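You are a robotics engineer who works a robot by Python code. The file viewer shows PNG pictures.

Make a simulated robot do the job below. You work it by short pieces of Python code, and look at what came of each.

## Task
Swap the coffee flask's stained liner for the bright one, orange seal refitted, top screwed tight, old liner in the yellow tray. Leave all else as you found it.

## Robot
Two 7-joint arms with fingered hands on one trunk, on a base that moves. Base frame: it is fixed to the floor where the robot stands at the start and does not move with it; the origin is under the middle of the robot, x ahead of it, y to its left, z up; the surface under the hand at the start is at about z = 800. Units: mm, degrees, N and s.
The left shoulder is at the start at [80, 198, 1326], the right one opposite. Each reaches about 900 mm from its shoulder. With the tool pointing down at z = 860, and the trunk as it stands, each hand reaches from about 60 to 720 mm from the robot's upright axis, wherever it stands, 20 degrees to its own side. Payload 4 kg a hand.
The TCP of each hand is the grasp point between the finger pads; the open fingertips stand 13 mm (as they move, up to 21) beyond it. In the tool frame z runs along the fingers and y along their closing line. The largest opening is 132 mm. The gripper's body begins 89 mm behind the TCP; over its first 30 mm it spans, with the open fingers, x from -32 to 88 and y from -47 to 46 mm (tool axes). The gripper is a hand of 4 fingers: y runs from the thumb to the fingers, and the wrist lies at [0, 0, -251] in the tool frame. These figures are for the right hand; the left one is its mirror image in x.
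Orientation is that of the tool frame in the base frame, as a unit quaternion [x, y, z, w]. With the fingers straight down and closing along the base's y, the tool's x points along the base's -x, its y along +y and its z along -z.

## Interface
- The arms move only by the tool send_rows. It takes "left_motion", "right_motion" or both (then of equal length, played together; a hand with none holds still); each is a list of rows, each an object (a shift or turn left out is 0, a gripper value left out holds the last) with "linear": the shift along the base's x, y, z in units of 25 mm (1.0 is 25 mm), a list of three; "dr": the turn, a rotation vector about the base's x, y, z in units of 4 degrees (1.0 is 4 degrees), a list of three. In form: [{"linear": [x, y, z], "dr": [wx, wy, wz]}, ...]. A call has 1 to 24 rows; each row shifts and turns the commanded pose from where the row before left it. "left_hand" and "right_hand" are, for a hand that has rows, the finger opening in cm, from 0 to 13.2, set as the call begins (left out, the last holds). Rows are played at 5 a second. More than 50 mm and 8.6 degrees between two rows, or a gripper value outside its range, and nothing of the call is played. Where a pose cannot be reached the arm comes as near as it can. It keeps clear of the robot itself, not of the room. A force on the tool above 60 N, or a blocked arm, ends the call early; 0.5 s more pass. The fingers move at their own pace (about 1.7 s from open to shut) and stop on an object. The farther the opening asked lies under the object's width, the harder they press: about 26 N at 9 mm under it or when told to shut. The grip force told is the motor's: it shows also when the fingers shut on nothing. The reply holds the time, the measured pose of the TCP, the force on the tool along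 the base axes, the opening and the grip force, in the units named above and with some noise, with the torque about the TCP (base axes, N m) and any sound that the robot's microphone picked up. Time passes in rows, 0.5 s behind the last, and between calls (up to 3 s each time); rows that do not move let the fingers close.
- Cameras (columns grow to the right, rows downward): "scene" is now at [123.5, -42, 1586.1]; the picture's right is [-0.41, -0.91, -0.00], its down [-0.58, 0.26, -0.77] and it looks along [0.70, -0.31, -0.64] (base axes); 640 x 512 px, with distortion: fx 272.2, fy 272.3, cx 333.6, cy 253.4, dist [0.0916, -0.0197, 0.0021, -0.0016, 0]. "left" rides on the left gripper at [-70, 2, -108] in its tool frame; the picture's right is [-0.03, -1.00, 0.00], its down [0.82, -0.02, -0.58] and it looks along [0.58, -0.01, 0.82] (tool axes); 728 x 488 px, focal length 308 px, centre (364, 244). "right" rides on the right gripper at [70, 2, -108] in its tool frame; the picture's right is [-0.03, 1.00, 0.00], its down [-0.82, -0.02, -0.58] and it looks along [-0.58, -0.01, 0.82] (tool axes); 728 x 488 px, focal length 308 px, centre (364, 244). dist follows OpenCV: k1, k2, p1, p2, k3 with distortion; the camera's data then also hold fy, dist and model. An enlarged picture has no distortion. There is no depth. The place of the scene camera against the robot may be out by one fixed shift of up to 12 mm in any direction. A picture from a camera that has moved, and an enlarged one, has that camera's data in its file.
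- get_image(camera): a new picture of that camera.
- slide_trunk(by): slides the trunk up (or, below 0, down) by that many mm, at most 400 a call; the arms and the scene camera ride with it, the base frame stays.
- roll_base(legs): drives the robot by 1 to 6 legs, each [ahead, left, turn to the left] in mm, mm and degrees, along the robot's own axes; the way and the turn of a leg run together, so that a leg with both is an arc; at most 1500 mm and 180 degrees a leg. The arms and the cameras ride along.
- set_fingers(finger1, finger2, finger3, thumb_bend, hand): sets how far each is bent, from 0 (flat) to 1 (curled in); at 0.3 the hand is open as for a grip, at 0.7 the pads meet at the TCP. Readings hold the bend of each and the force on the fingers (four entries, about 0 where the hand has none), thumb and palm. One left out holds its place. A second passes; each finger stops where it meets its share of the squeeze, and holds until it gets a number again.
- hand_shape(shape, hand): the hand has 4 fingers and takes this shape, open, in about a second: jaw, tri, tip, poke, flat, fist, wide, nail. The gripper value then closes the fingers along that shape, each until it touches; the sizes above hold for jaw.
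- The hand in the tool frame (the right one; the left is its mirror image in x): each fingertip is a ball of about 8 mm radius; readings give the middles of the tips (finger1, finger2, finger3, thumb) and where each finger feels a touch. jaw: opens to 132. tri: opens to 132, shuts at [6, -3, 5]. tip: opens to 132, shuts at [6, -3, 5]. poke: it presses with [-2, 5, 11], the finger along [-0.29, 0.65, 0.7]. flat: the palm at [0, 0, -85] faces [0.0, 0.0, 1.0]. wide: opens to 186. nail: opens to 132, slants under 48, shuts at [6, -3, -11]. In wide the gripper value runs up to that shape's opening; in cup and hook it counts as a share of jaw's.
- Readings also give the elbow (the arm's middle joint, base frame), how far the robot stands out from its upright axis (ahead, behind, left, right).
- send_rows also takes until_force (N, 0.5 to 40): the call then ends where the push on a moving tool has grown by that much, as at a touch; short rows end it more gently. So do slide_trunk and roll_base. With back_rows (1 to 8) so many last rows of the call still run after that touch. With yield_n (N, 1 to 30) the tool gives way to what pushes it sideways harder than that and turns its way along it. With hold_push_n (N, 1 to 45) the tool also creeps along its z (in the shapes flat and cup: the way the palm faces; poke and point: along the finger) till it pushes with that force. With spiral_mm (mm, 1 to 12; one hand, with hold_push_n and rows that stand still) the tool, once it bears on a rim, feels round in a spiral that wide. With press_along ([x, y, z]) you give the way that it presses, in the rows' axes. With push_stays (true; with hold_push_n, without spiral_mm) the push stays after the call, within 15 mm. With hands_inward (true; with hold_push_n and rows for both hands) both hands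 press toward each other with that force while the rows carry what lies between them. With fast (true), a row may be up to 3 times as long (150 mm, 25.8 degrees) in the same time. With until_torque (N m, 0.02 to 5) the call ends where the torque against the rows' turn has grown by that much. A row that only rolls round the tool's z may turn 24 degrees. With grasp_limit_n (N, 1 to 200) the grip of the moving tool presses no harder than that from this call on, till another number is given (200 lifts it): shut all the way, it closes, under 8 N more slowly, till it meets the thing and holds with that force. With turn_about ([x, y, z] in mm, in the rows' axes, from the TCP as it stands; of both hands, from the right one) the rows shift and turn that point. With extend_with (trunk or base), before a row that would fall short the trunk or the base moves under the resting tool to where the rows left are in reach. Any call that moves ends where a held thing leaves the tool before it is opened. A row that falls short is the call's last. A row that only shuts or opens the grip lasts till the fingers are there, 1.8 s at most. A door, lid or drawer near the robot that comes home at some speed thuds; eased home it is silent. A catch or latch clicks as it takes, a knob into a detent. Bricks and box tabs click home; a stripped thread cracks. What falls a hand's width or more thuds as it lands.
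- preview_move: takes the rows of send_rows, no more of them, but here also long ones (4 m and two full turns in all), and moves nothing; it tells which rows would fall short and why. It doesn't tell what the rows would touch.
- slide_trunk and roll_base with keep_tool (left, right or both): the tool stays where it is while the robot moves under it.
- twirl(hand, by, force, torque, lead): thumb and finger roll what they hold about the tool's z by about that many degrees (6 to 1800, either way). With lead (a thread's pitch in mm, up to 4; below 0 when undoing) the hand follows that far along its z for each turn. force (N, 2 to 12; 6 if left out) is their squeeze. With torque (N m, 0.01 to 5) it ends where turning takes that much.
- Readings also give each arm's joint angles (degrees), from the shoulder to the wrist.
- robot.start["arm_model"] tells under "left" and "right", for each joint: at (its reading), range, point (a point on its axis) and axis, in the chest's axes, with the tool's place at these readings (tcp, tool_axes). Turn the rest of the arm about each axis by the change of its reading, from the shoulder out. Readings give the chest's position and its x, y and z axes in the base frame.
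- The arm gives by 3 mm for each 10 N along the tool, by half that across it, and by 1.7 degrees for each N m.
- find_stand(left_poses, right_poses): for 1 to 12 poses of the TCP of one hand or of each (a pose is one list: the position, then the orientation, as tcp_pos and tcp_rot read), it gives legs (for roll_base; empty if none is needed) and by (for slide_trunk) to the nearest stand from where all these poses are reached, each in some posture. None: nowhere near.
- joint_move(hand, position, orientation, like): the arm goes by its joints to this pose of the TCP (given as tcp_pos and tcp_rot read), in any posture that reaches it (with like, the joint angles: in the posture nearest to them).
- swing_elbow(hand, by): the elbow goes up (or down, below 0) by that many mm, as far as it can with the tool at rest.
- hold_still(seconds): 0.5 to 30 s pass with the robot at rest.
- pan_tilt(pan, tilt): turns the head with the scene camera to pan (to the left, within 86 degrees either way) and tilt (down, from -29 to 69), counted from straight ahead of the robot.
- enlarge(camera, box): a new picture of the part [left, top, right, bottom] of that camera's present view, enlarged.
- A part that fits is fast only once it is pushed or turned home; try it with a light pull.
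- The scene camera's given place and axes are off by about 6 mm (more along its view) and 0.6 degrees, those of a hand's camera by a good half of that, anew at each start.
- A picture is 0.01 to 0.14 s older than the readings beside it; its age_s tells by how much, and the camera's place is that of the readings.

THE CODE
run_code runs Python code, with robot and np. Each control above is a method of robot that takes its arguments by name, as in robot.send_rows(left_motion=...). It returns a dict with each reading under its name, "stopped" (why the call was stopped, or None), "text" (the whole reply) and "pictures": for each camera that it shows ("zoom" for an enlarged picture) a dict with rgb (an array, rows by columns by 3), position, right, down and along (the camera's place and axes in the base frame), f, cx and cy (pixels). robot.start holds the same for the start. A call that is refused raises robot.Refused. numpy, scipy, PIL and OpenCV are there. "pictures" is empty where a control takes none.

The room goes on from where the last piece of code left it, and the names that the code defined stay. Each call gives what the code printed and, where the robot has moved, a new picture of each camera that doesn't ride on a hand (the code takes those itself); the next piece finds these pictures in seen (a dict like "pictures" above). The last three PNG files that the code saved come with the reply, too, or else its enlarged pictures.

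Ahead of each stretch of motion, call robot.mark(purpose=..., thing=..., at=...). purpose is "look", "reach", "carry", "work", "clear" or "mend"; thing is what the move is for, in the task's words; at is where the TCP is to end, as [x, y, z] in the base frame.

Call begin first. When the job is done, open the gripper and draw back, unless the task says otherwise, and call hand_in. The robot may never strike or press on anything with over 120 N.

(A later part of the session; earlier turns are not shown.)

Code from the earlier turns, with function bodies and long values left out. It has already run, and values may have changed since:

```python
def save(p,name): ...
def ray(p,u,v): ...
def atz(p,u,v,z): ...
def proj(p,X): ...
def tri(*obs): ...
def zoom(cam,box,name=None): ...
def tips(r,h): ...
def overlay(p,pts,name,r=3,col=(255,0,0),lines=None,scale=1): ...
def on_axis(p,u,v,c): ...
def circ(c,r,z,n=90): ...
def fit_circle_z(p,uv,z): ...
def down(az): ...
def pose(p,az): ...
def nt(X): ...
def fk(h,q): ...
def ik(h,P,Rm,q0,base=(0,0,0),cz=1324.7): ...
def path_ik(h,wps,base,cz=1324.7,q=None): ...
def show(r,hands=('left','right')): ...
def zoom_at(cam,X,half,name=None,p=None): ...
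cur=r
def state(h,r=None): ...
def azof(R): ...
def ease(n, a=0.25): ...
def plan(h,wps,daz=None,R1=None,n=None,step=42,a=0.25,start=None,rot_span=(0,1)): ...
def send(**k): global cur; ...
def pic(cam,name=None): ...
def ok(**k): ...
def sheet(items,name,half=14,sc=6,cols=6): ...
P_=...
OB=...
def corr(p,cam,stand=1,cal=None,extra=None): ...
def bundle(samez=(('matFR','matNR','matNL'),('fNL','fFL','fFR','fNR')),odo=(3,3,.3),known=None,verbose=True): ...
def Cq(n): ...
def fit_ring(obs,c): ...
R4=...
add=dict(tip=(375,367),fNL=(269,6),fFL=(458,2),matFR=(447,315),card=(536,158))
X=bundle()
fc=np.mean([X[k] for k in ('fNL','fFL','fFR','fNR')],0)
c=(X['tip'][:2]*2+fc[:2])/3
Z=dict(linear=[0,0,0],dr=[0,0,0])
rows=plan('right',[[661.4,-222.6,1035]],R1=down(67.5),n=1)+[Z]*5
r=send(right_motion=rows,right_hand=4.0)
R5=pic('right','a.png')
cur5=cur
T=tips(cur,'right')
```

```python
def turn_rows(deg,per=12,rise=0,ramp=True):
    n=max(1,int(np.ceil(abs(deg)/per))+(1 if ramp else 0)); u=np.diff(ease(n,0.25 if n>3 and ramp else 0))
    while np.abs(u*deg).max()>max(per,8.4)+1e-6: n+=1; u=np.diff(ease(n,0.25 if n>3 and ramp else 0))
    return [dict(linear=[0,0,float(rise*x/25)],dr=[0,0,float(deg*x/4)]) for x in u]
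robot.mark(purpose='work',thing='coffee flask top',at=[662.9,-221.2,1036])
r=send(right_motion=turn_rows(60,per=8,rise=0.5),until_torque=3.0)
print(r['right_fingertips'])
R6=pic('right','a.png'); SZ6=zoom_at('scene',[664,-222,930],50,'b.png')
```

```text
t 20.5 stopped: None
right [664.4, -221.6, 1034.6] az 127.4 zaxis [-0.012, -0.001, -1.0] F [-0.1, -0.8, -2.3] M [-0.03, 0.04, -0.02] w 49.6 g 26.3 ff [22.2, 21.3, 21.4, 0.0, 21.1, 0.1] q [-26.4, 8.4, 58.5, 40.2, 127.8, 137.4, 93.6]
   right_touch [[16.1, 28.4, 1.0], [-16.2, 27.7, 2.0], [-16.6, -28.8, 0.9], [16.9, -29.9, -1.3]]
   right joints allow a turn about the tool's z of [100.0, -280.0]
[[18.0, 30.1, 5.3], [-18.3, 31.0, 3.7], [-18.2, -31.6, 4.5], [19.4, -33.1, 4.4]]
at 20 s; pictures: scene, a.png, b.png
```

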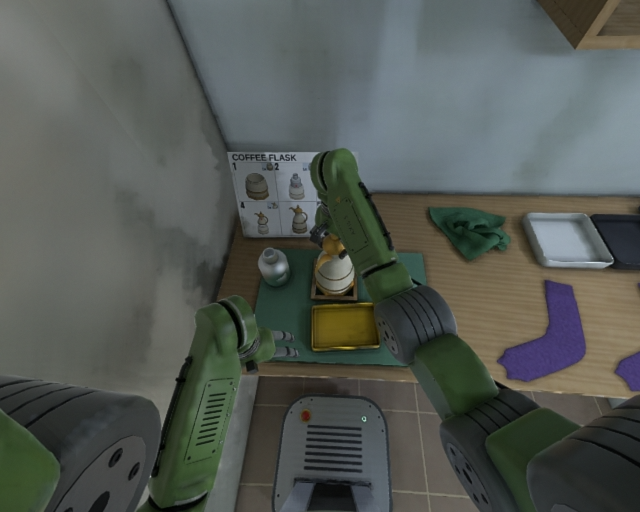

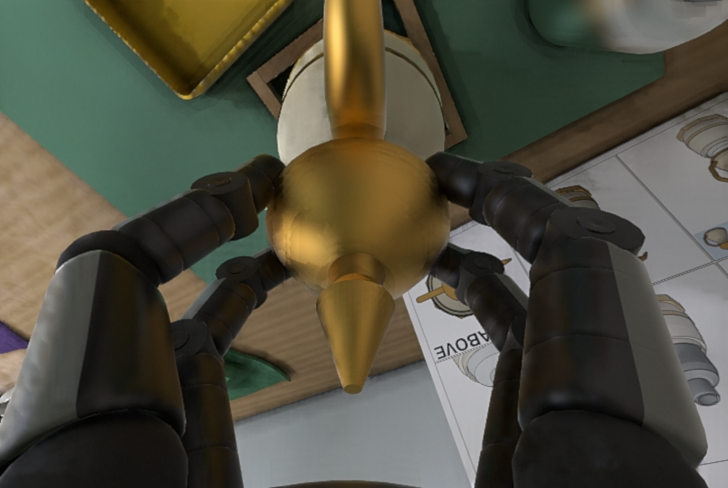

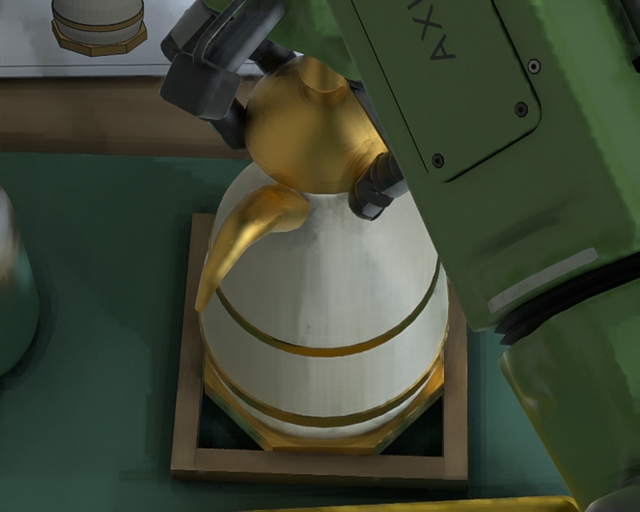

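```python
def add_shift(rows,d):
    w=np.array([abs(r_['dr'][2]) for r_ in rows]); w=w/w.sum()
    return [dict(linear=(np.array(r_['linear'])+np.array(d)*x/25).tolist(),dr=r_['dr']) for r_,x in zip(rows,w)]
rows=add_shift(turn_rows(140,per=16,rise=2.0),[-1.5,-0.3,0])+[Z,Z]
if ok(right_motion=rows):
    r=send(right_motion=rows,until_torque=3.0)
    R7=pic('right','a.png'); SZ7=zoom_at('scene',[664,-222,930],50,'b.png')
```

```text
PREVIEW: every row is in reach
t 23.5 stopped: None
right [663.6, -222.6, 1037.8] az 267.6 zaxis [-0.002, -0.004, -1.0] F [-0.2, 0.7, -8.1] M [-0.02, -0.01, 0.01] w 49.4 g 25.9 ff [22.4, 22.0, 22.8, 0.1, 21.1, 0.1] q [-26.5, 4.5, 75.7, 20.2, 135.9, 125.0, -38.3]
   left_mean force [-0.11, -0.03, 0.06]
   right_mean force [-0.17, -0.55, -8.34]
   right_touch [[15.6, 27.8, 0.8], [-15.6, 27.6, 2.0], [-15.9, -29.7, 1.1], [17.4, -29.6, -2.2]]
   right joints allow a turn about the tool's z of [240.0, -140.0]
at 23 s; pictures: scene, a.png, b.png
```

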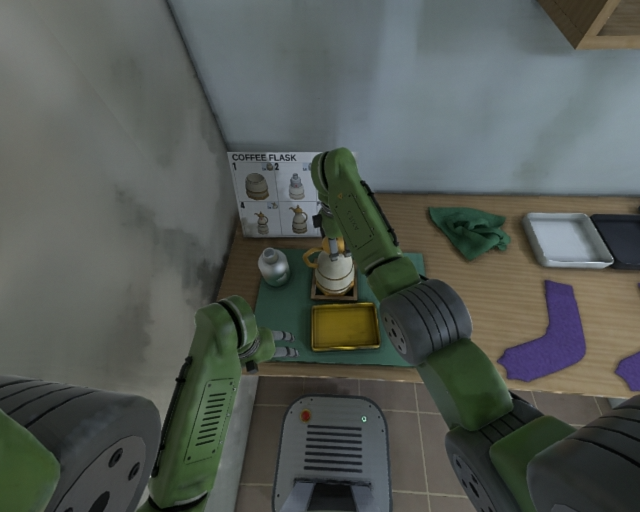

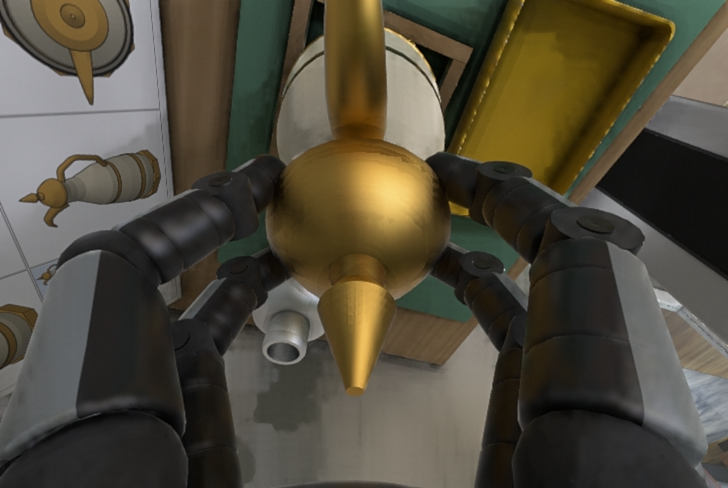

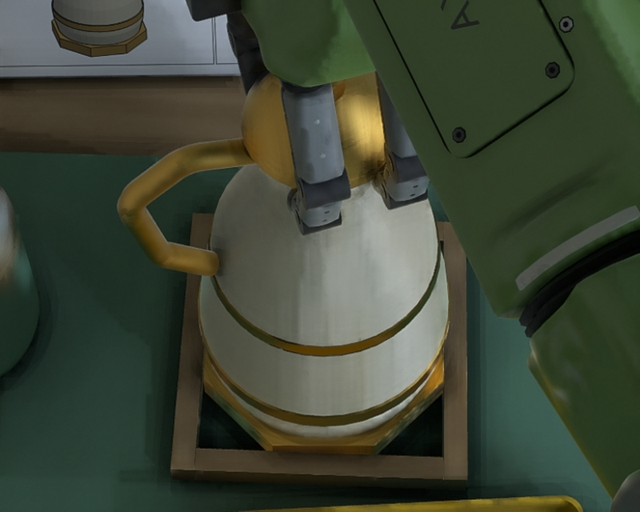

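```python
rows=add_shift(turn_rows(100,per=16,rise=0.3),[-1.0,0,0])+[Z,Z]
if ok(right_motion=rows):
    r=send(right_motion=rows,until_torque=3.0)
    R8=pic('right','a.png'); SZ8=zoom_at('scene',[664,-222,930],50,'b.png')
```

```text
PREVIEW: every row is in reach
t 26.0 stopped: None
right [661.2, -222.1, 1037.7] az 7.3 zaxis [0.004, -0.006, -1.0] F [0.8, -1.5, -7.8] M [-0.12, -0.09, 0.0] w 49.1 g 26.0 ff [22.5, 22.3, 23.2, 0.0, 22.3, 0.0] q [-26.7, 3.6, 81.0, 14.5, 137.4, 122.4, -136.3]
   left_mean force [0.06, 0.23, 0.08]
   right_mean force [-0.45, -0.67, -7.32]
   right_touch [[15.8, 26.9, 1.9], [-16.0, 27.8, 1.7], [-15.7, -28.5, 1.6], [17.0, -30.5, -1.5]]
   right joints allow a turn about the tool's z of [340.0, -40.0]
at 26 s; pictures: scene, a.png, b.png
```

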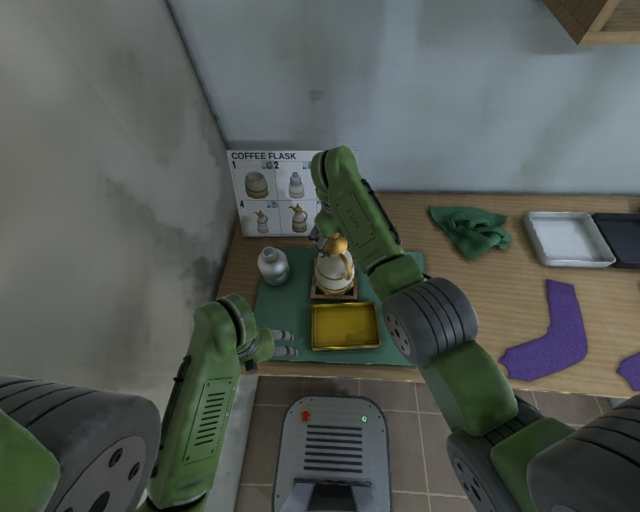

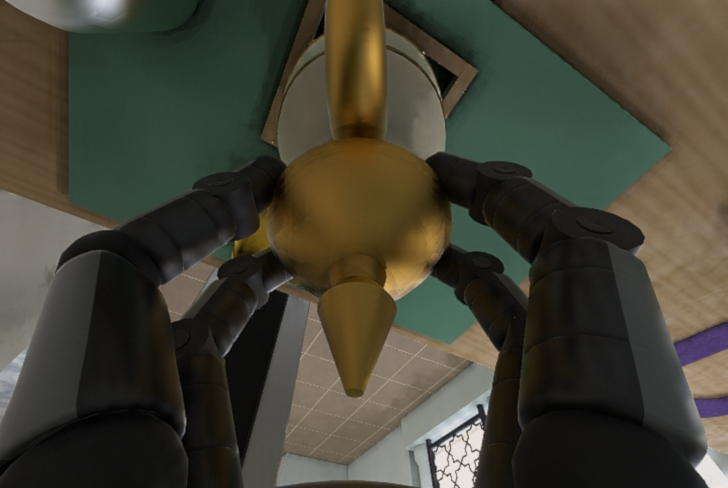

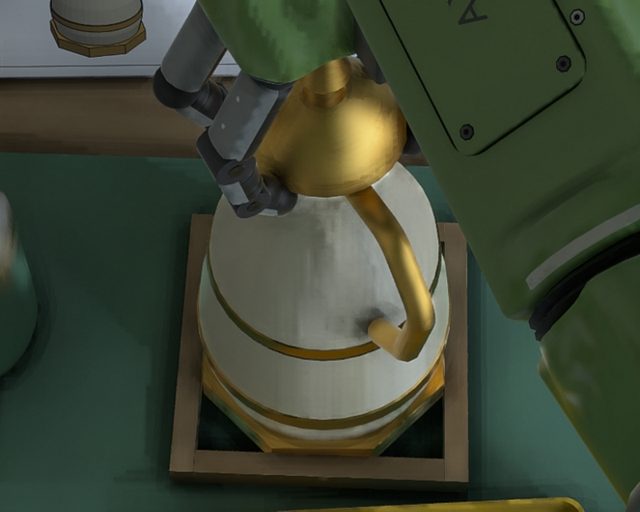

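```python
rows=turn_rows(30,per=10,rise=0.2)+[Z,Z]
if ok(right_motion=rows):
    r=send(right_motion=rows,until_torque=3.0)
    R9=pic('right','a.png'); SZ9=zoom_at('scene',[664,-222,930],50,'b.png')
    zoom_at('scene',[620,-205,900],22,'c.png')
```

```text
PREVIEW: every row is in reach
t 27.7 stopped: None
right [660.7, -222.3, 1037.7] az 37.5 zaxis [0.004, -0.001, -1.0] F [0.2, -0.4, -7.4] M [-0.09, -0.11, -0.02] w 49.1 g 26.2 ff [22.8, 22.5, 23.4, 0.1, 22.2, 0.0] q [-26.5, 3.7, 83.9, 9.7, 139.1, 119.8, -165.0]
   left_mean force [-0.37, -0.1, -0.16]
   right_mean force [0.78, -0.84, -7.53]
   right_touch [[16.1, 26.9, 2.1], [-16.6, 28.0, 1.6], [-16.2, -27.6, 0.5], [17.0, -29.9, -2.3]]
   right joints allow a turn about the tool's z of [360.0, -10.0]
at 28 s; pictures: scene, a.png, b.png, c.png
```

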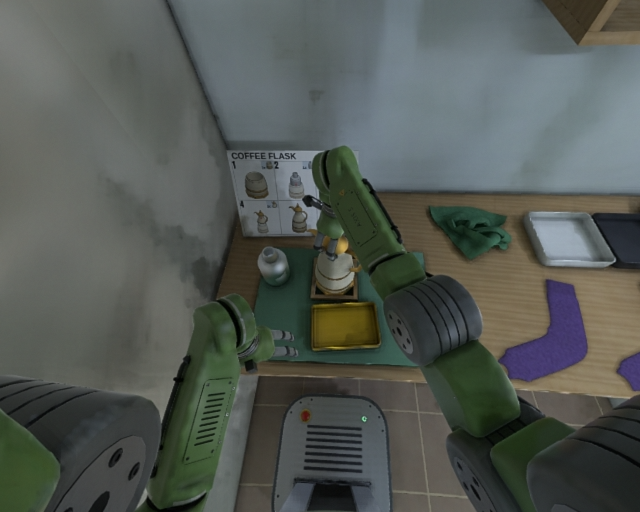

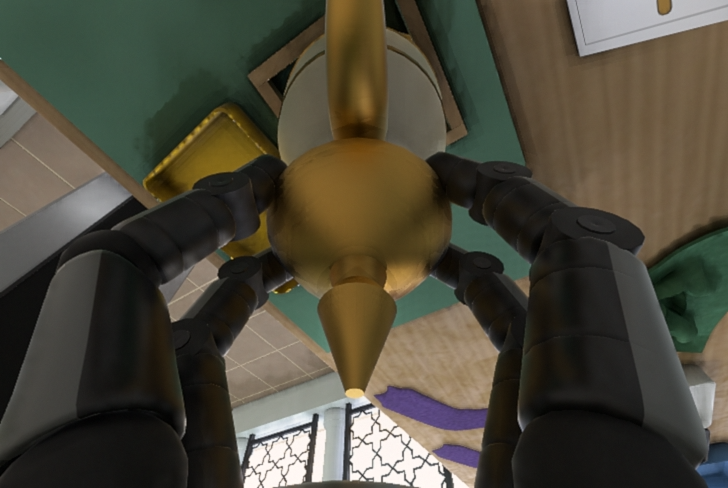

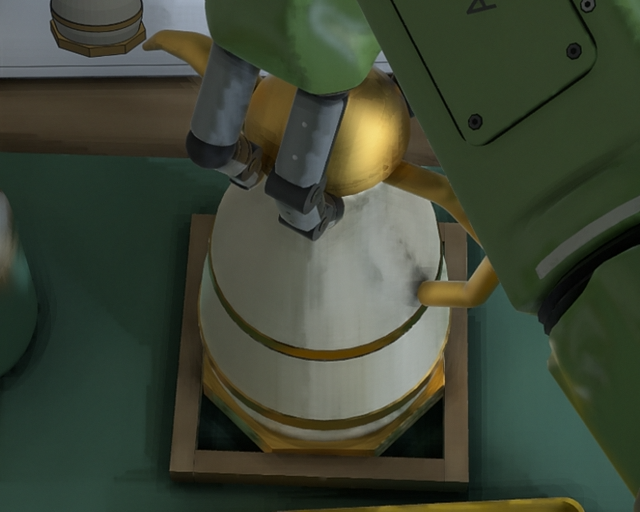

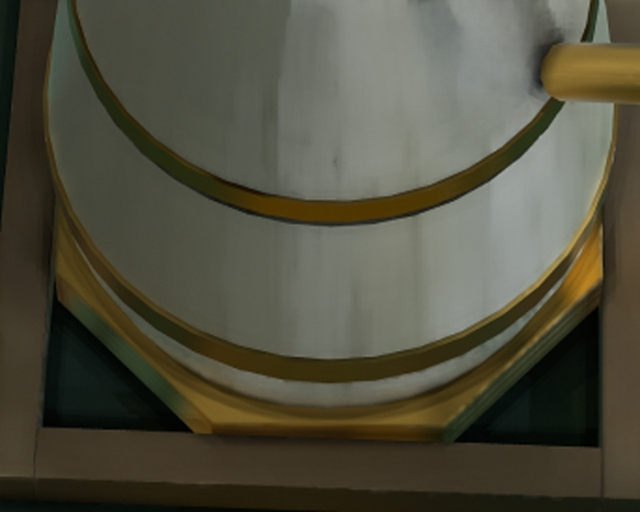

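```python
def lin(d,n=1): return [dict(linear=(np.array(d,float)/25/n).tolist(),dr=[0,0,0]) for _ in range(n)]
A=zoom_at('scene',[620,-205,900],22)
r=send(right_motion=lin([0,0,5],3)+[Z,Z])
B=zoom_at('scene',[620,-205,900],22,'c.png'); pic('right','a.png');
```

```text
t 29.4 stopped: None
right [661.5, -223.8, 1045.9] az 37.7 zaxis [-0.001, 0.002, -1.0] F [1.2, -1.3, -8.5] M [-0.26, -0.21, -0.06] w 49.0 g 25.9 ff [21.8, 23.5, 24.7, 0.1, 26.7, 0.0] q [-26.2, 4.7, 84.4, 8.9, 138.7, 121.1, -166.3]
   left_mean force [0.43, 0.01, -0.13]
   right_mean force [0.34, -0.34, -8.5]
   right_touch [[16.1, 26.4, 2.1], [-15.6, 28.4, 2.5], [-15.7, -28.0, 2.0], [15.9, -30.8, -2.4]]
   right joints allow a turn about the tool's z of [360.0, 0.0]
at 29 s; pictures: scene, c.png, a.png
```

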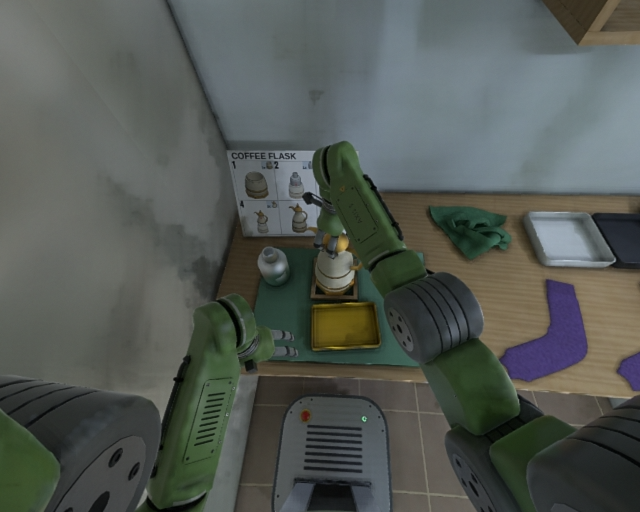

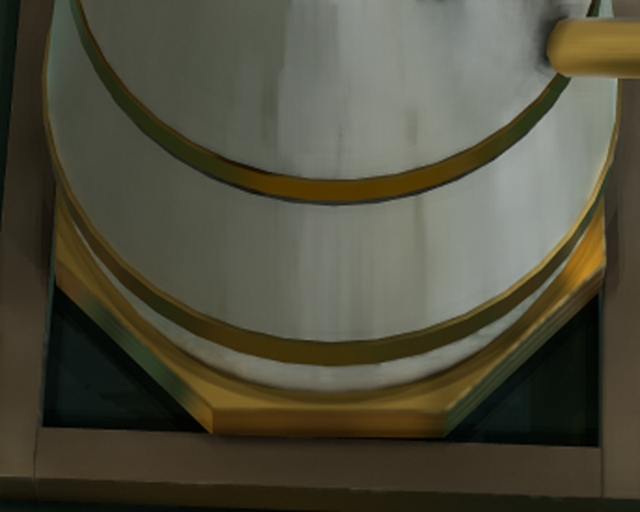

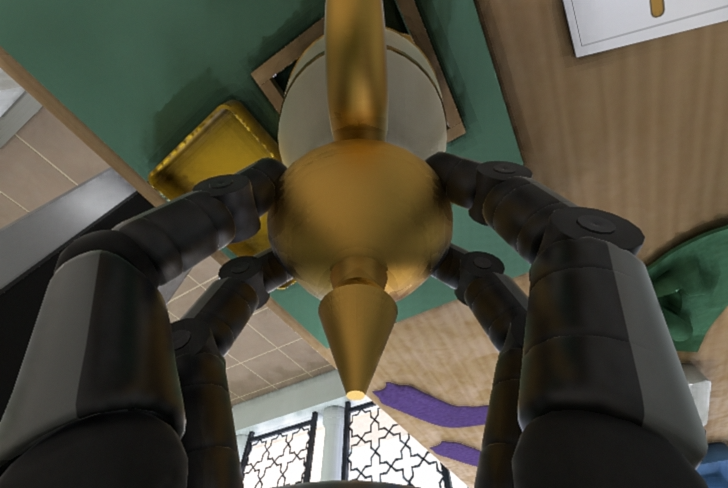

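```python
robot.mark(purpose='work',thing='coffee flask top',at=[661.5,-222.5,1037])
r=send(right_motion=lin([0,1,-9.5],4)+[Z,Z])
print(cur['chest position'])
```

```text
t 31.1 stopped: None
right [660.4, -221.2, 1036.7] az 37.7 zaxis [0.0, 0.0, -1.0] F [1.2, -1.5, -7.8] M [-0.23, -0.19, -0.06] w 49.0 g 26.0 ff [22.0, 22.8, 23.4, 0.1, 24.0, 0.0] q [-26.4, 3.6, 80.6, 15.6, 137.0, 123.8, -167.7]
   left_mean force [-0.44, -0.1, -0.06]
   right_mean force [1.11, -1.81, -6.82]
   right_touch [[16.2, 27.6, 2.1], [-15.7, 27.6, 2.0], [-15.7, -27.9, 3.0], [17.6, -30.1, -1.9]]
   right joints allow a turn about the tool's z of [360.0, -10.0]
[177.2, -36.2, 1421.0]
at 31 s; pictures: scene
```

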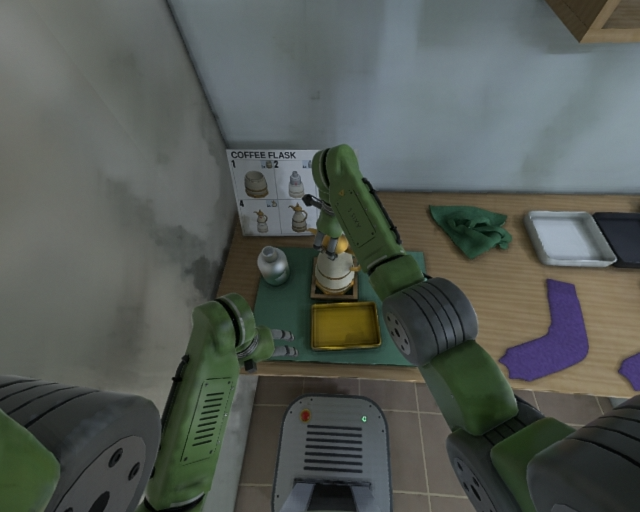

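```python
r=send(right_motion=lin([0,0,-2.5],2)+[Z,Z])
def hop_rows(deg,dxy=(0,0),dz=0,h=54):
    s=np.sign(deg); rows=[Z]
    for z_,a_ in ((10,0),(22,3),(22,8)): rows.append(dict(linear=[0,0,z_*h/54/25],dr=[0,0,s*a_/4]))
    rem=abs(deg)-22; n=int(np.ceil(rem/22)); w=np.ones(n); w[0]=w[-1]=0.7
    while (w/w.sum()*rem).max()>23.5: n+=1; w=np.ones(n); w[0]=w[-1]=0.7
    rows+=[dict(linear=[0,0,0],dr=[0,0,float(s*x/4)]) for x in w/w.sum()*rem]
    for f_,a_ in ((.38,8),(.36,3),(.18,0),(.08,0)): rows.append(dict(linear=[dxy[0]*f_/25,dxy[1]*f_/25,(-h+dz)*f_/25],dr=[0,0,s*a_/4]))
    return rows
if r['right_mean force'][2]>-5:
    p,_=state('right')
    rows=hop_rows(-180,(661.4-p[0],-222.4-p[1]),1035.5-p[2])
    robot.mark(purpose='reach',thing='coffee flask top',at=[661.4,-222.4,1035.5])
    if ok(right_motion=rows):
        r=send(right_motion=rows,right_hand=9.6)
        R10=pic('right'); overlay(corr(R10,'right'),tips(cur,'right'),'a.png',lines=[circ(c,35,1037)])
```

```text
t 32.4 stopped: None
right [660.2, -221.3, 1034.9] az 37.7 zaxis [0.0, 0.0, -1.0] F [1.8, -1.1, -5.3] M [-0.33, -0.19, -0.06] w 49.1 g 26.3 ff [22.1, 22.5, 23.4, 0.0, 23.9, 0.0] q [-26.5, 3.6, 80.1, 15.8, 137.2, 123.4, -167.4]
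   left_mean force [0.01, 0.03, -0.03]
   right_mean force [1.35, -1.32, -5.88]
   right_touch [[16.2, 26.9, 1.1], [-16.4, 28.7, 2.0], [-16.1, -27.8, 2.0], [16.7, -30.8, -2.2]]
   right joints allow a turn about the tool's z of [360.0, -10.0]
at 32 s; pictures: scene
```

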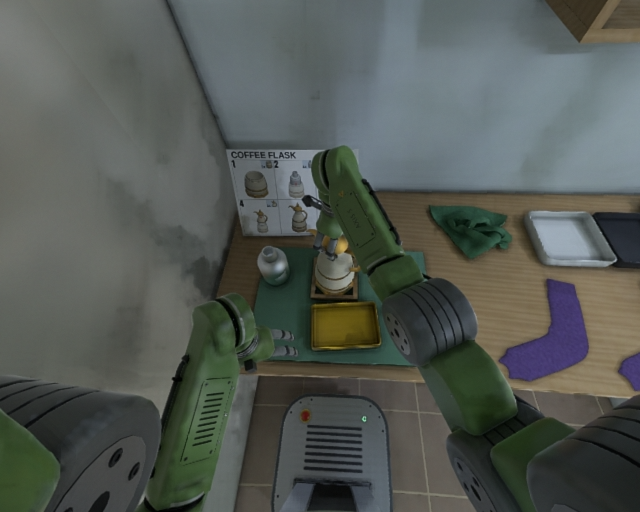

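```python
p,_=state('right')
rows=lin([0,0,-2])+hop_rows(-180,(661.4-p[0],-222.4-p[1]),1035.5-p[2]+2-1.5,h=57)
robot.mark(purpose='reach',thing='coffee flask top',at=[661.4,-222.4,1035.5])
if ok(right_motion=rows):
    r=send(right_motion=rows,right_hand=9.6)
    R10=pic('right'); overlay(corr(R10,'right'),tips(cur,'right'),'a.png',lines=[circ(c,35,1037)])
    zoom_at('scene',[664,-222,930],50,'b.png')
```

```text
PREVIEW: every row is in reach
t 36.3 stopped: None
right [660.9, -220.2, 1031.7] az 217.4 zaxis [0.0, -0.006, -1.0] F [-1.3, -0.3, -0.9] M [-0.02, -0.02, -0.02] w 92.8 g 0.0 ff [0.0, 0.1, 0.0, 0.0, 0.1, 0.0] q [-26.7, 8.2, 55.8, 45.3, 125.1, 140.7, 1.4]
   right joints allow a turn about the tool's z of [190.0, -190.0]
at 36 s; pictures: scene, a.png, b.png
```

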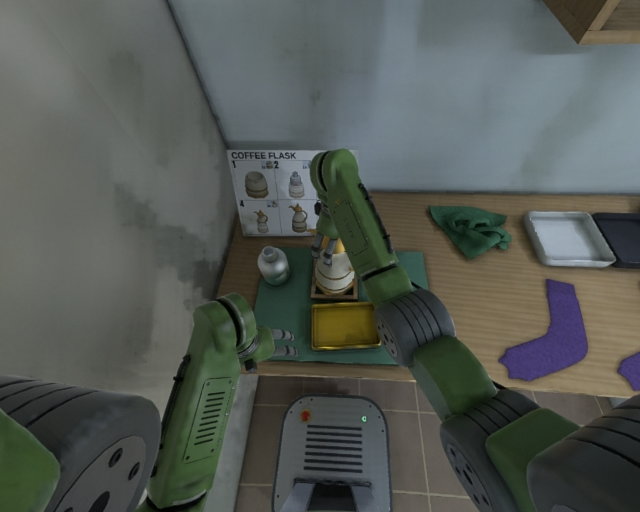

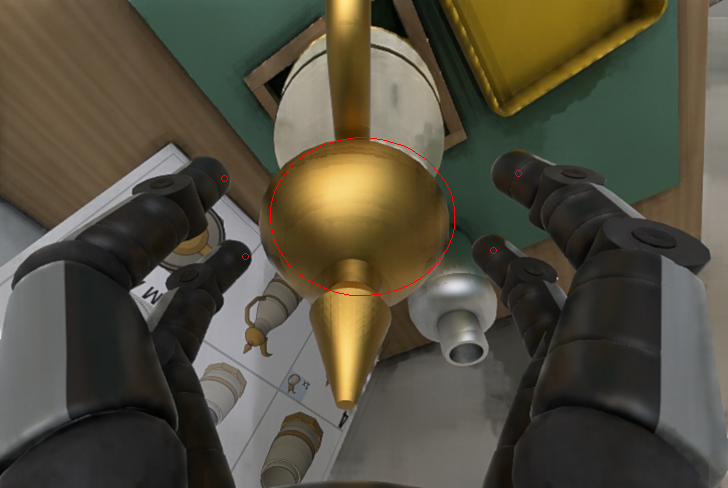

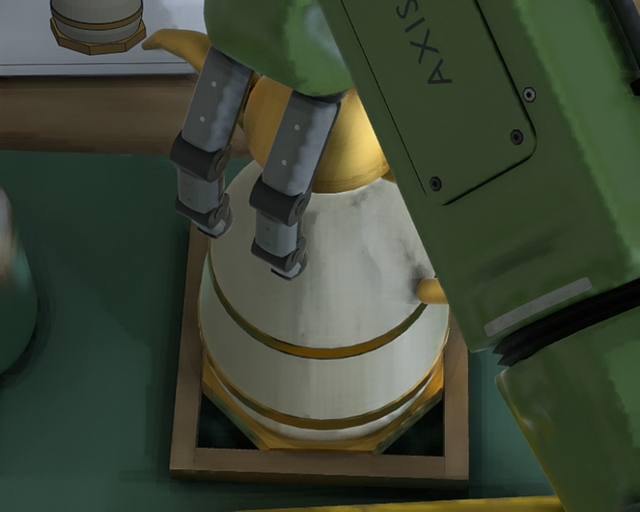

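```python
q=corr(R10,'right')
for z in (1100,1101,1102,1103,1104): print(z,atz(q,346,405,z),fit_circle_z(q,[(260,215),(277,168),(320,143),(380,142),(425,165),(447,215)],z-64.5))
q5=corr(R5,'right')
for z in (1100,1101,1102,1103): print('R5',z,atz(q5,352,388,z),fit_circle_z(q5,[(267,215),(283,168),(325,143),(390,142),(432,168),(450,215)],z-64.5))
```

```text
1100 [ 669.8 -220.9 1100. ] (array([ 664.7, -224.5]), np.float64(36.2), np.float64(0.28))
1101 [ 668.2 -222.  1101. ] (array([ 664.1, -224.9]), np.float64(35.8), np.float64(0.28))
1102 [ 666.5 -223.1 1102. ] (array([ 663.6, -225.2]), np.float64(35.5), np.float64(0.28))
1103 [ 664.9 -224.1 1103. ] (array([ 663. , -225.6]), np.float64(35.1), np.float64(0.27))
1104 [ 663.2 -225.2 1104. ] (array([ 662.5, -225.9]), np.float64(34.8), np.float64(0.27))
R5 1100 [ 656.5 -227.8 1100. ] (array([ 659.1, -223.6]), np.float64(36.7), np.float64(0.25))
R5 1101 [ 657.2 -226.2 1101. ] (array([ 659.3, -223. ]), np.float64(36.3), np.float64(0.24))
R5 1102 [ 658.  -224.6 1102. ] (array([ 659.6, -222.4]), np.float64(36.0), np.float64(0.24))
R5 1103 [ 658.8 -223.  1103. ] (array([ 659.9, -221.8]), np.float64(35.6), np.float64(0.24))
at 36 s; pictures: none, as the robot has not moved
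```

```python
def totool(r,h,P):
    p,R=state(h,r); return R.inv().apply(np.array(P)-p)
a5=totool(cur5,'right',[660.1,-221.5,1039.2]); a10=totool(cur,'right',[662.4,-226,1039.9]); print(a5,a10)
p,R=state('right'); d=R.apply(a10-a5); d[2]=1034.5-p[2]; print(d,p+d)
rows=lin(d)+[Z]*5
r=send(right_motion=rows,right_hand=4.0); print(r['right_fingertips']); R11=pic('right','a.png'); cur11=cur
```

```text
[-1.3 -2.5 -4.2] [ 2.4 -5.6 -8.2]
[-1.1 -4.7  2.8] [ 659.8 -224.9 1034.5]
t 38.0 stopped: None
right [659.9, -226.6, 1032.9] az 217.4 zaxis [-0.001, -0.004, -1.0] F [-0.1, 0.8, -0.1] M [0.1, 0.04, -0.01] w 47.7 g 22.9 ff [20.8, 21.4, 21.8, 0.0, 18.6, 0.0] q [-26.0, 7.6, 56.5, 45.5, 124.8, 141.2, 0.4]
   left_mean force [-0.22, 0.04, -0.13]
   right_mean force [-0.3, 0.85, -0.16]
   right_touch [[16.0, 23.6, 2.0], [-16.7, 28.1, 2.8], [-16.0, -28.2, 3.4], [17.8, -29.6, -3.3]]
   right joints allow a turn about the tool's z of [190.0, -190.0]
[[17.7, 26.9, 4.6], [-18.2, 32.0, 3.8], [-18.1, -32.9, 5.7], [19.0, -30.2, 3.7]]
at 38 s; pictures: scene, a.png
```

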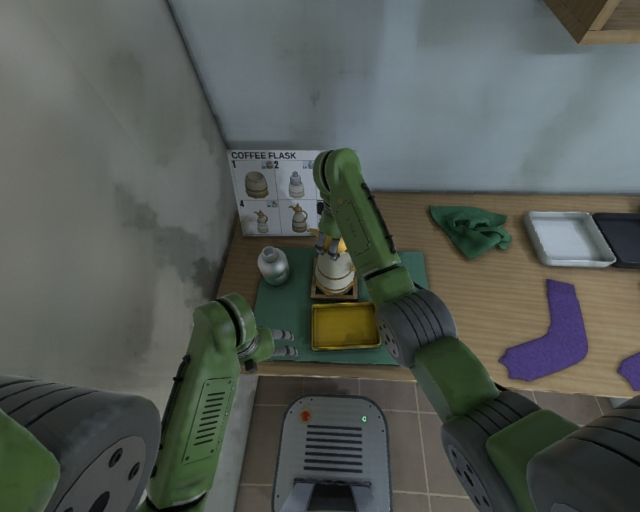

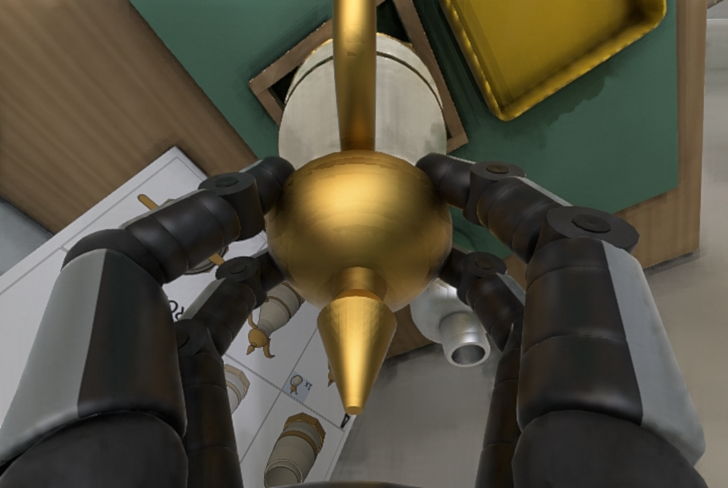

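```python
def tipcircle(r,h):
    P=np.array(r[h+'_fingertips'])[:,:2]
    s=np.linalg.lstsq(np.c_[2*P,np.ones(4)],(P**2).sum(1),rcond=None)[0]
    return s[:2],np.sqrt(s[2]+s[0]**2+s[1]**2)
cc,rr=tipcircle(cur,'right'); p,R=state('right'); off=R.apply([*cc,0]); print(cc,rr,p+off)
robot.mark(purpose='work',thing='coffee flask top',at=[664,-224,1037])
rows=add_shift(turn_rows(100,per=12,rise=3.5),[-0.5,1.5,0])+[Z,Z]
try: r=send(right_motion=rows,turn_about=[float(off[0]),float(off[1]),0],until_torque=3.0)
except robot.Refused as e:
    print(e); rows=add_shift(turn_rows(100,per=8,rise=3.5),[-0.5,1.5,0])+[Z,Z]
    r=send(right_motion=rows,turn_about=[float(off[0]),float(off[1]),0],until_torque=3.0)
pic('right','a.png'); zoom_at('scene',[664,-222,930],50,'b.png');
```

```text
[-3.1 -1.2] 35.75121695916105 [ 663.1 -225.6 1032.9]
t 40.8 stopped: None
right [666.1, -226.3, 1036.2] az 317.5 zaxis [0.002, 0.006, -1.0] F [0.5, 1.4, -2.8] M [0.06, -0.03, -0.03] w 47.7 g 22.0 ff [19.5, 19.8, 20.8, 0.0, 16.0, 0.0] q [-25.7, 5.6, 70.0, 28.5, 132.8, 130.7, -92.5]
   left_mean force [0.42, -0.03, -0.31]
   right_mean force [-0.13, -0.05, -3.1]
   right_touch [[16.0, 23.7, 2.3], [-15.6, 28.2, 3.0], [-16.4, -27.7, 3.8], [16.7, -28.7, -3.6]]
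   right joints allow a turn about the tool's z of [290.0, -80.0]
at 41 s; pictures: scene, a.png, b.png
```

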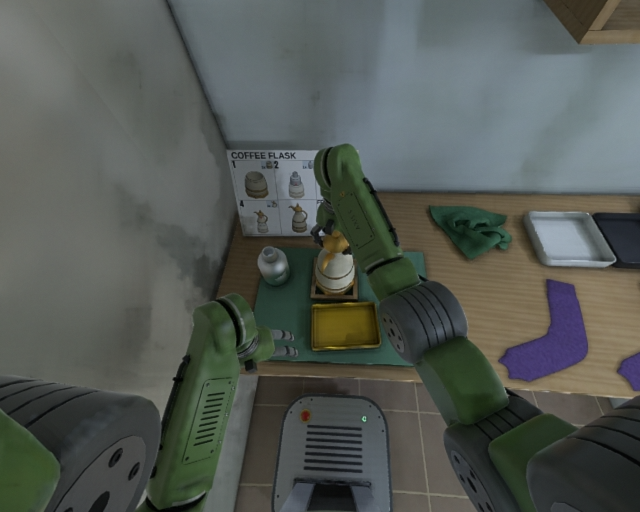

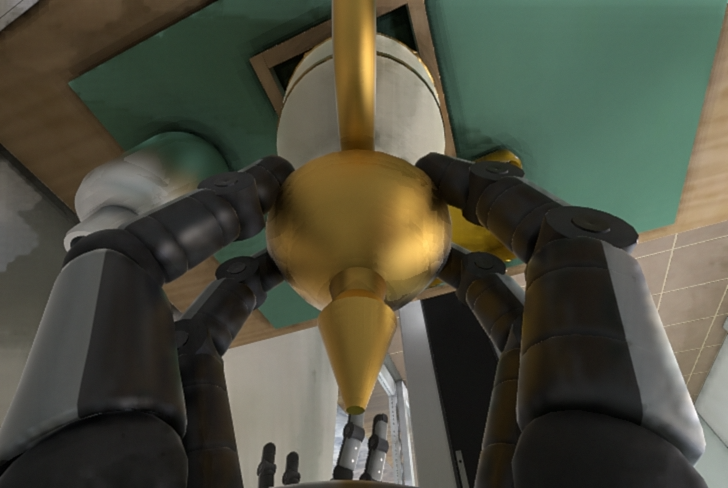

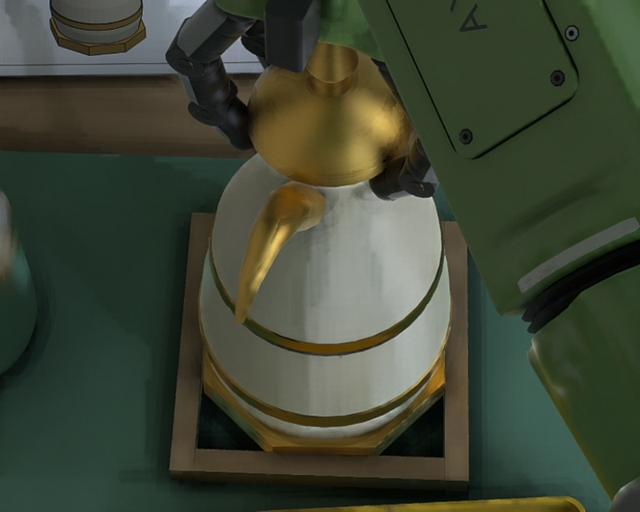

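```python
p,R=state('right'); off=R.apply([*cc,0]); print(p+off)
rows=add_shift(turn_rows(30,per=8,rise=4),[-0.5,0.5,0])+[Z,Z]
r=send(right_motion=rows,turn_about=[float(off[0]),float(off[1]),0],until_torque=3.0)
cur12=cur
R12=pic('right','a.png'); SZ12=zoom_at('scene',[620,-205,900],22,'c.png');
p,R=state('right'); print(p+R.apply([*cc,0]))
```

```text
[ 664.6 -223.3 1036.2]
t 42.5 stopped: None
right [665.4, -225.5, 1038.8] az 347.5 zaxis [0.001, 0.006, -1.0] F [0.3, 0.2, -9.4] M [0.0, 0.03, -0.05] w 47.7 g 21.8 ff [18.9, 19.6, 20.6, 0.0, 15.9, 0.0] q [-25.9, 5.5, 74.1, 23.1, 134.3, 128.5, -120.8]
   left_mean force [0.43, 0.38, 0.15]
   right_mean force [-0.11, 0.37, -9.0]
   right_touch [[16.2, 24.2, 1.5], [-15.6, 28.3, 3.0], [-14.7, -27.6, 2.6], [15.9, -29.1, -5.1]]
   right joints allow a turn about the tool's z of [320.0, -50.0]
[ 662.6 -223.7 1038.8]
at 43 s; pictures: scene, a.png, c.png
```

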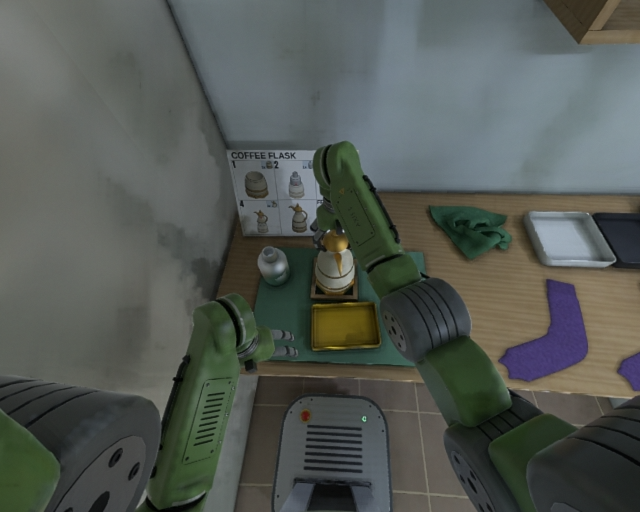

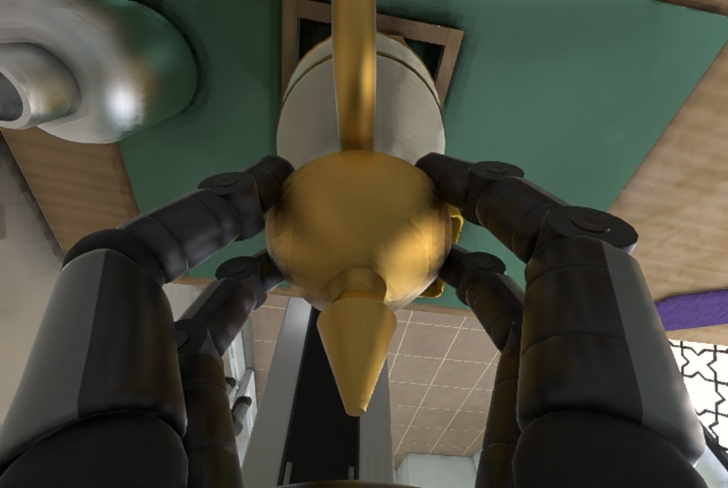

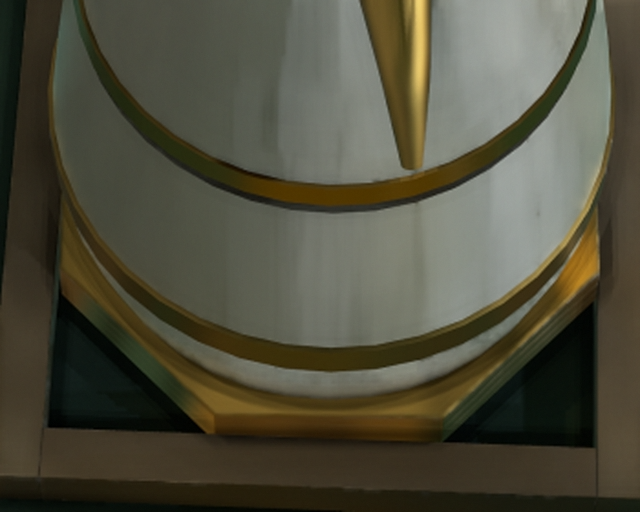

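```python
p,R=state('right'); off=R.apply([*cc,0])
rows=add_shift(turn_rows(46,per=10,rise=-1.5),[0,0.3,0])+[Z,Z]
if ok(right_motion=rows):
    r=send(right_motion=rows,turn_about=[float(off[0]),float(off[1]),0],until_torque=3.0)
    cur13=cur
    R13=pic('right','a.png'); SZ13=zoom_at('scene',[620,-205,900],22,'c.png');
    p,R=state('right'); print(p+R.apply([*cc,0]))
```

```text
PREVIEW: every row is in reach
t 44.2 stopped: None
right [665.5, -222.5, 1038.7] az 33.4 zaxis [-0.001, 0.002, -1.0] F [0.7, 0.3, -7.6] M [0.01, -0.03, -0.04] w 47.5 g 22.4 ff [18.3, 19.3, 20.3, 0.1, 16.0, 0.0] q [-26.3, 5.7, 78.6, 15.4, 137.0, 123.8, -163.5]
   left_mean force [-0.18, -0.05, 0.23]
   right_mean force [-0.25, -0.36, -7.83]
   right_touch [[16.3, 24.0, 1.6], [-15.3, 28.5, 2.5], [-16.4, -27.9, 2.4], [16.9, -28.9, -4.8]]
   right joints allow a turn about the tool's z of [360.0, -10.0]
[ 662.2 -223.2 1038.7]
at 44 s; pictures: scene, a.png, c.png
```

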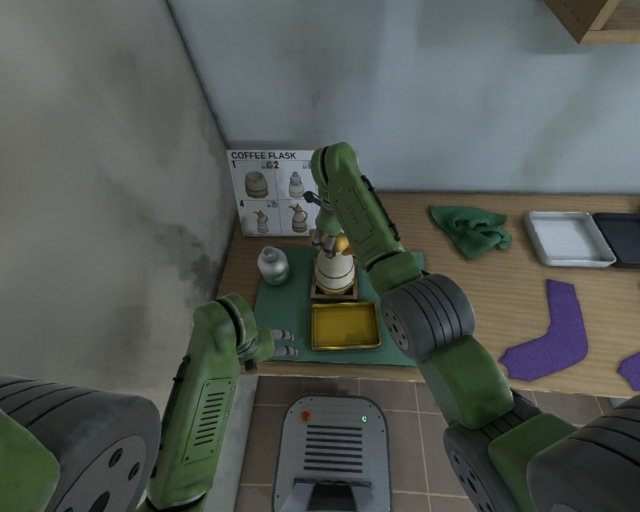

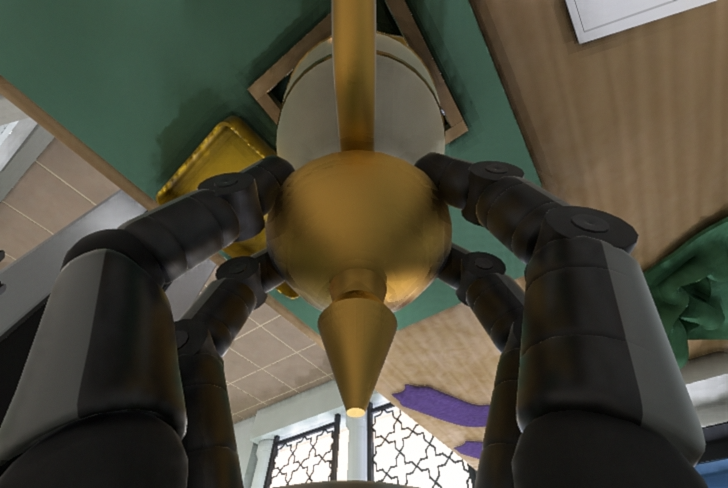

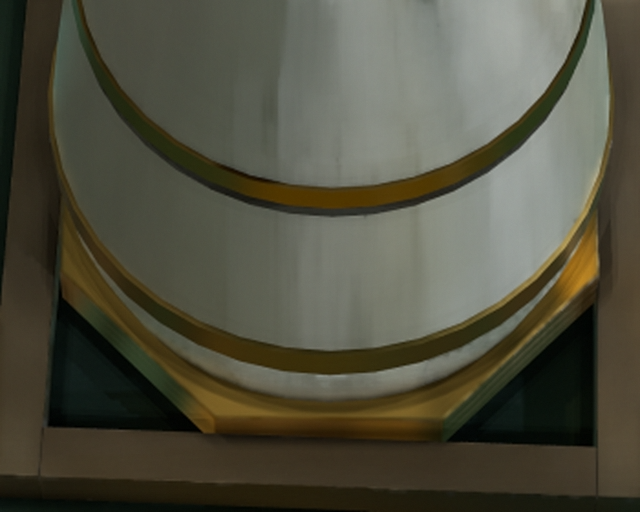

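```python
r=send(right_motion=lin([0,0,-4],2)+[Z,Z])
p,_=state('right')
rows=hop_rows(-180,(662.0-p[0],-223.5-p[1]),1038-p[2],h=58)
robot.mark(purpose='reach',thing='coffee flask top',at=[662,-223.5,1038])
if r['right_mean force'][2]>-6.5 and ok(right_motion=rows):
    r=send(right_motion=rows,right_hand=9.6)
    R14=pic('right'); overlay(corr(R14,'right'),tips(cur,'right'),'a.png',lines=[circ(c,35,1041)])
```

```text
t 45.1 stopped: None
right [666.7, -221.2, 1034.8] az 33.2 zaxis [-0.001, 0.004, -1.0] F [0.3, -0.1, -8.9] M [-0.01, 0.0, 0.0] w 47.5 g 21.8 ff [18.6, 19.4, 20.4, 0.0, 15.9, 0.0] q [-26.3, 5.9, 77.8, 15.6, 137.3, 123.2, -163.1]
   left_mean force [0.1, 0.25, 0.13]
   right_mean force [0.08, -0.28, -7.66]
   right_touch [[16.1, 23.4, 1.9], [-15.8, 27.8, 2.4], [-15.8, -28.5, 2.4], [17.1, -28.9, -4.9]]
   right joints allow a turn about the tool's z of [360.0, -10.0]
at 45 s; pictures: scene
```

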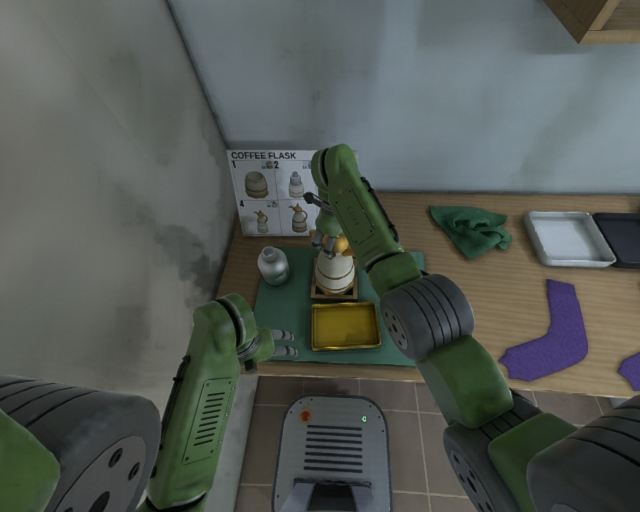

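```python
robot.mark(purpose='work',thing='coffee flask top',at=[666,-222,1031])
r=send(right_motion=lin([-0.7,-0.7,-6],6),until_force=4)
zoom_at('scene',[620,-205,900],22,'c.png'); pic('right','a.png');
```

```text
t 47.2 stopped: None
right [664.4, -223.2, 1032.6] az 33.2 zaxis [0.001, 0.002, -1.0] F [2.0, 1.9, -1.4] M [0.02, 0.02, -0.01] w 47.5 g 21.3 ff [18.0, 18.7, 19.4, 0.0, 15.9, 0.1] q [-26.2, 5.3, 77.8, 16.1, 137.6, 122.8, -162.9]
   right_touch [[15.5, 23.3, 1.5], [-15.6, 28.2, 2.5], [-15.6, -28.2, 2.9], [17.2, -29.7, -4.7]]
   right joints allow a turn about the tool's z of [360.0, -10.0]
at 47 s; pictures: scene, c.png, a.png
```

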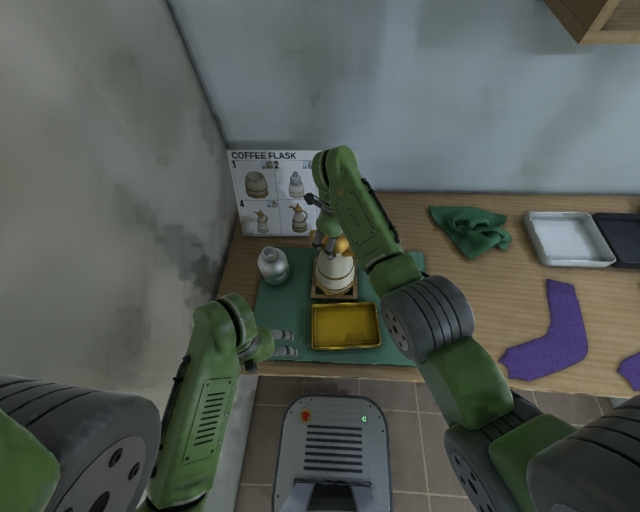

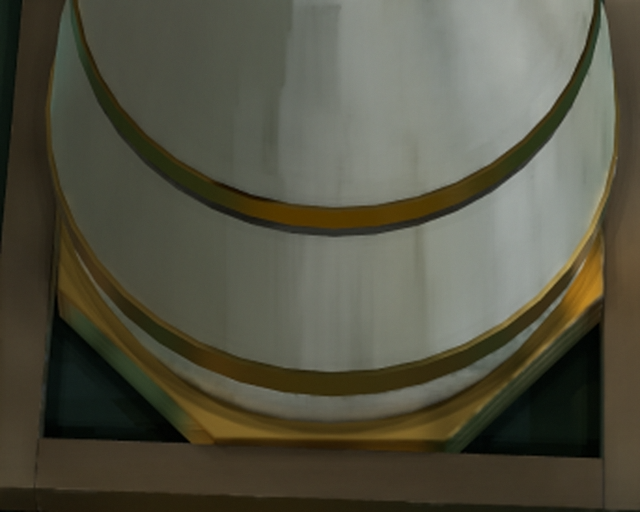

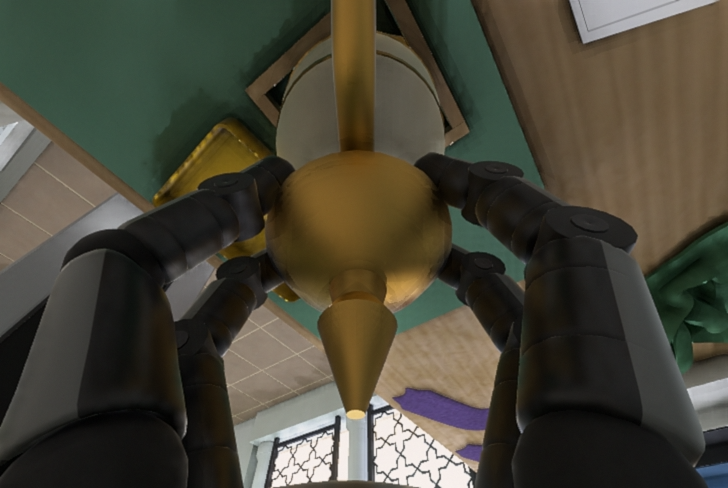

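```python
p,_=state('right')
rows=hop_rows(-180,(662.0-p[0],-223.5-p[1]),1036-p[2],h=59)
robot.mark(purpose='reach',thing='coffee flask top',at=[662,-223.5,1036])
if ok(right_motion=rows):
    r=send(right_motion=rows,right_hand=9.6)
    R14=pic('right'); overlay(corr(R14,'right'),tips(cur,'right'),'a.png',lines=[circ(c,35,1041)])
```

```text
PREVIEW: every row is in reach
t 53.5 stopped: None
right [659.9, -222.1, 1033.9] az 213.5 zaxis [-0.005, -0.004, -1.0] F [-0.5, -0.2, 0.7] M [-0.01, 0.0, 0.0] w 95.0 g 0.0 ff [0.0, 0.1, 0.1, 0.0, 0.1, 0.0] q [-26.5, 10.1, 50.7, 50.0, 122.6, 144.3, 2.5]
   right joints allow a turn about the tool's z of [180.0, -190.0]
at 53 s; pictures: scene, a.png
```

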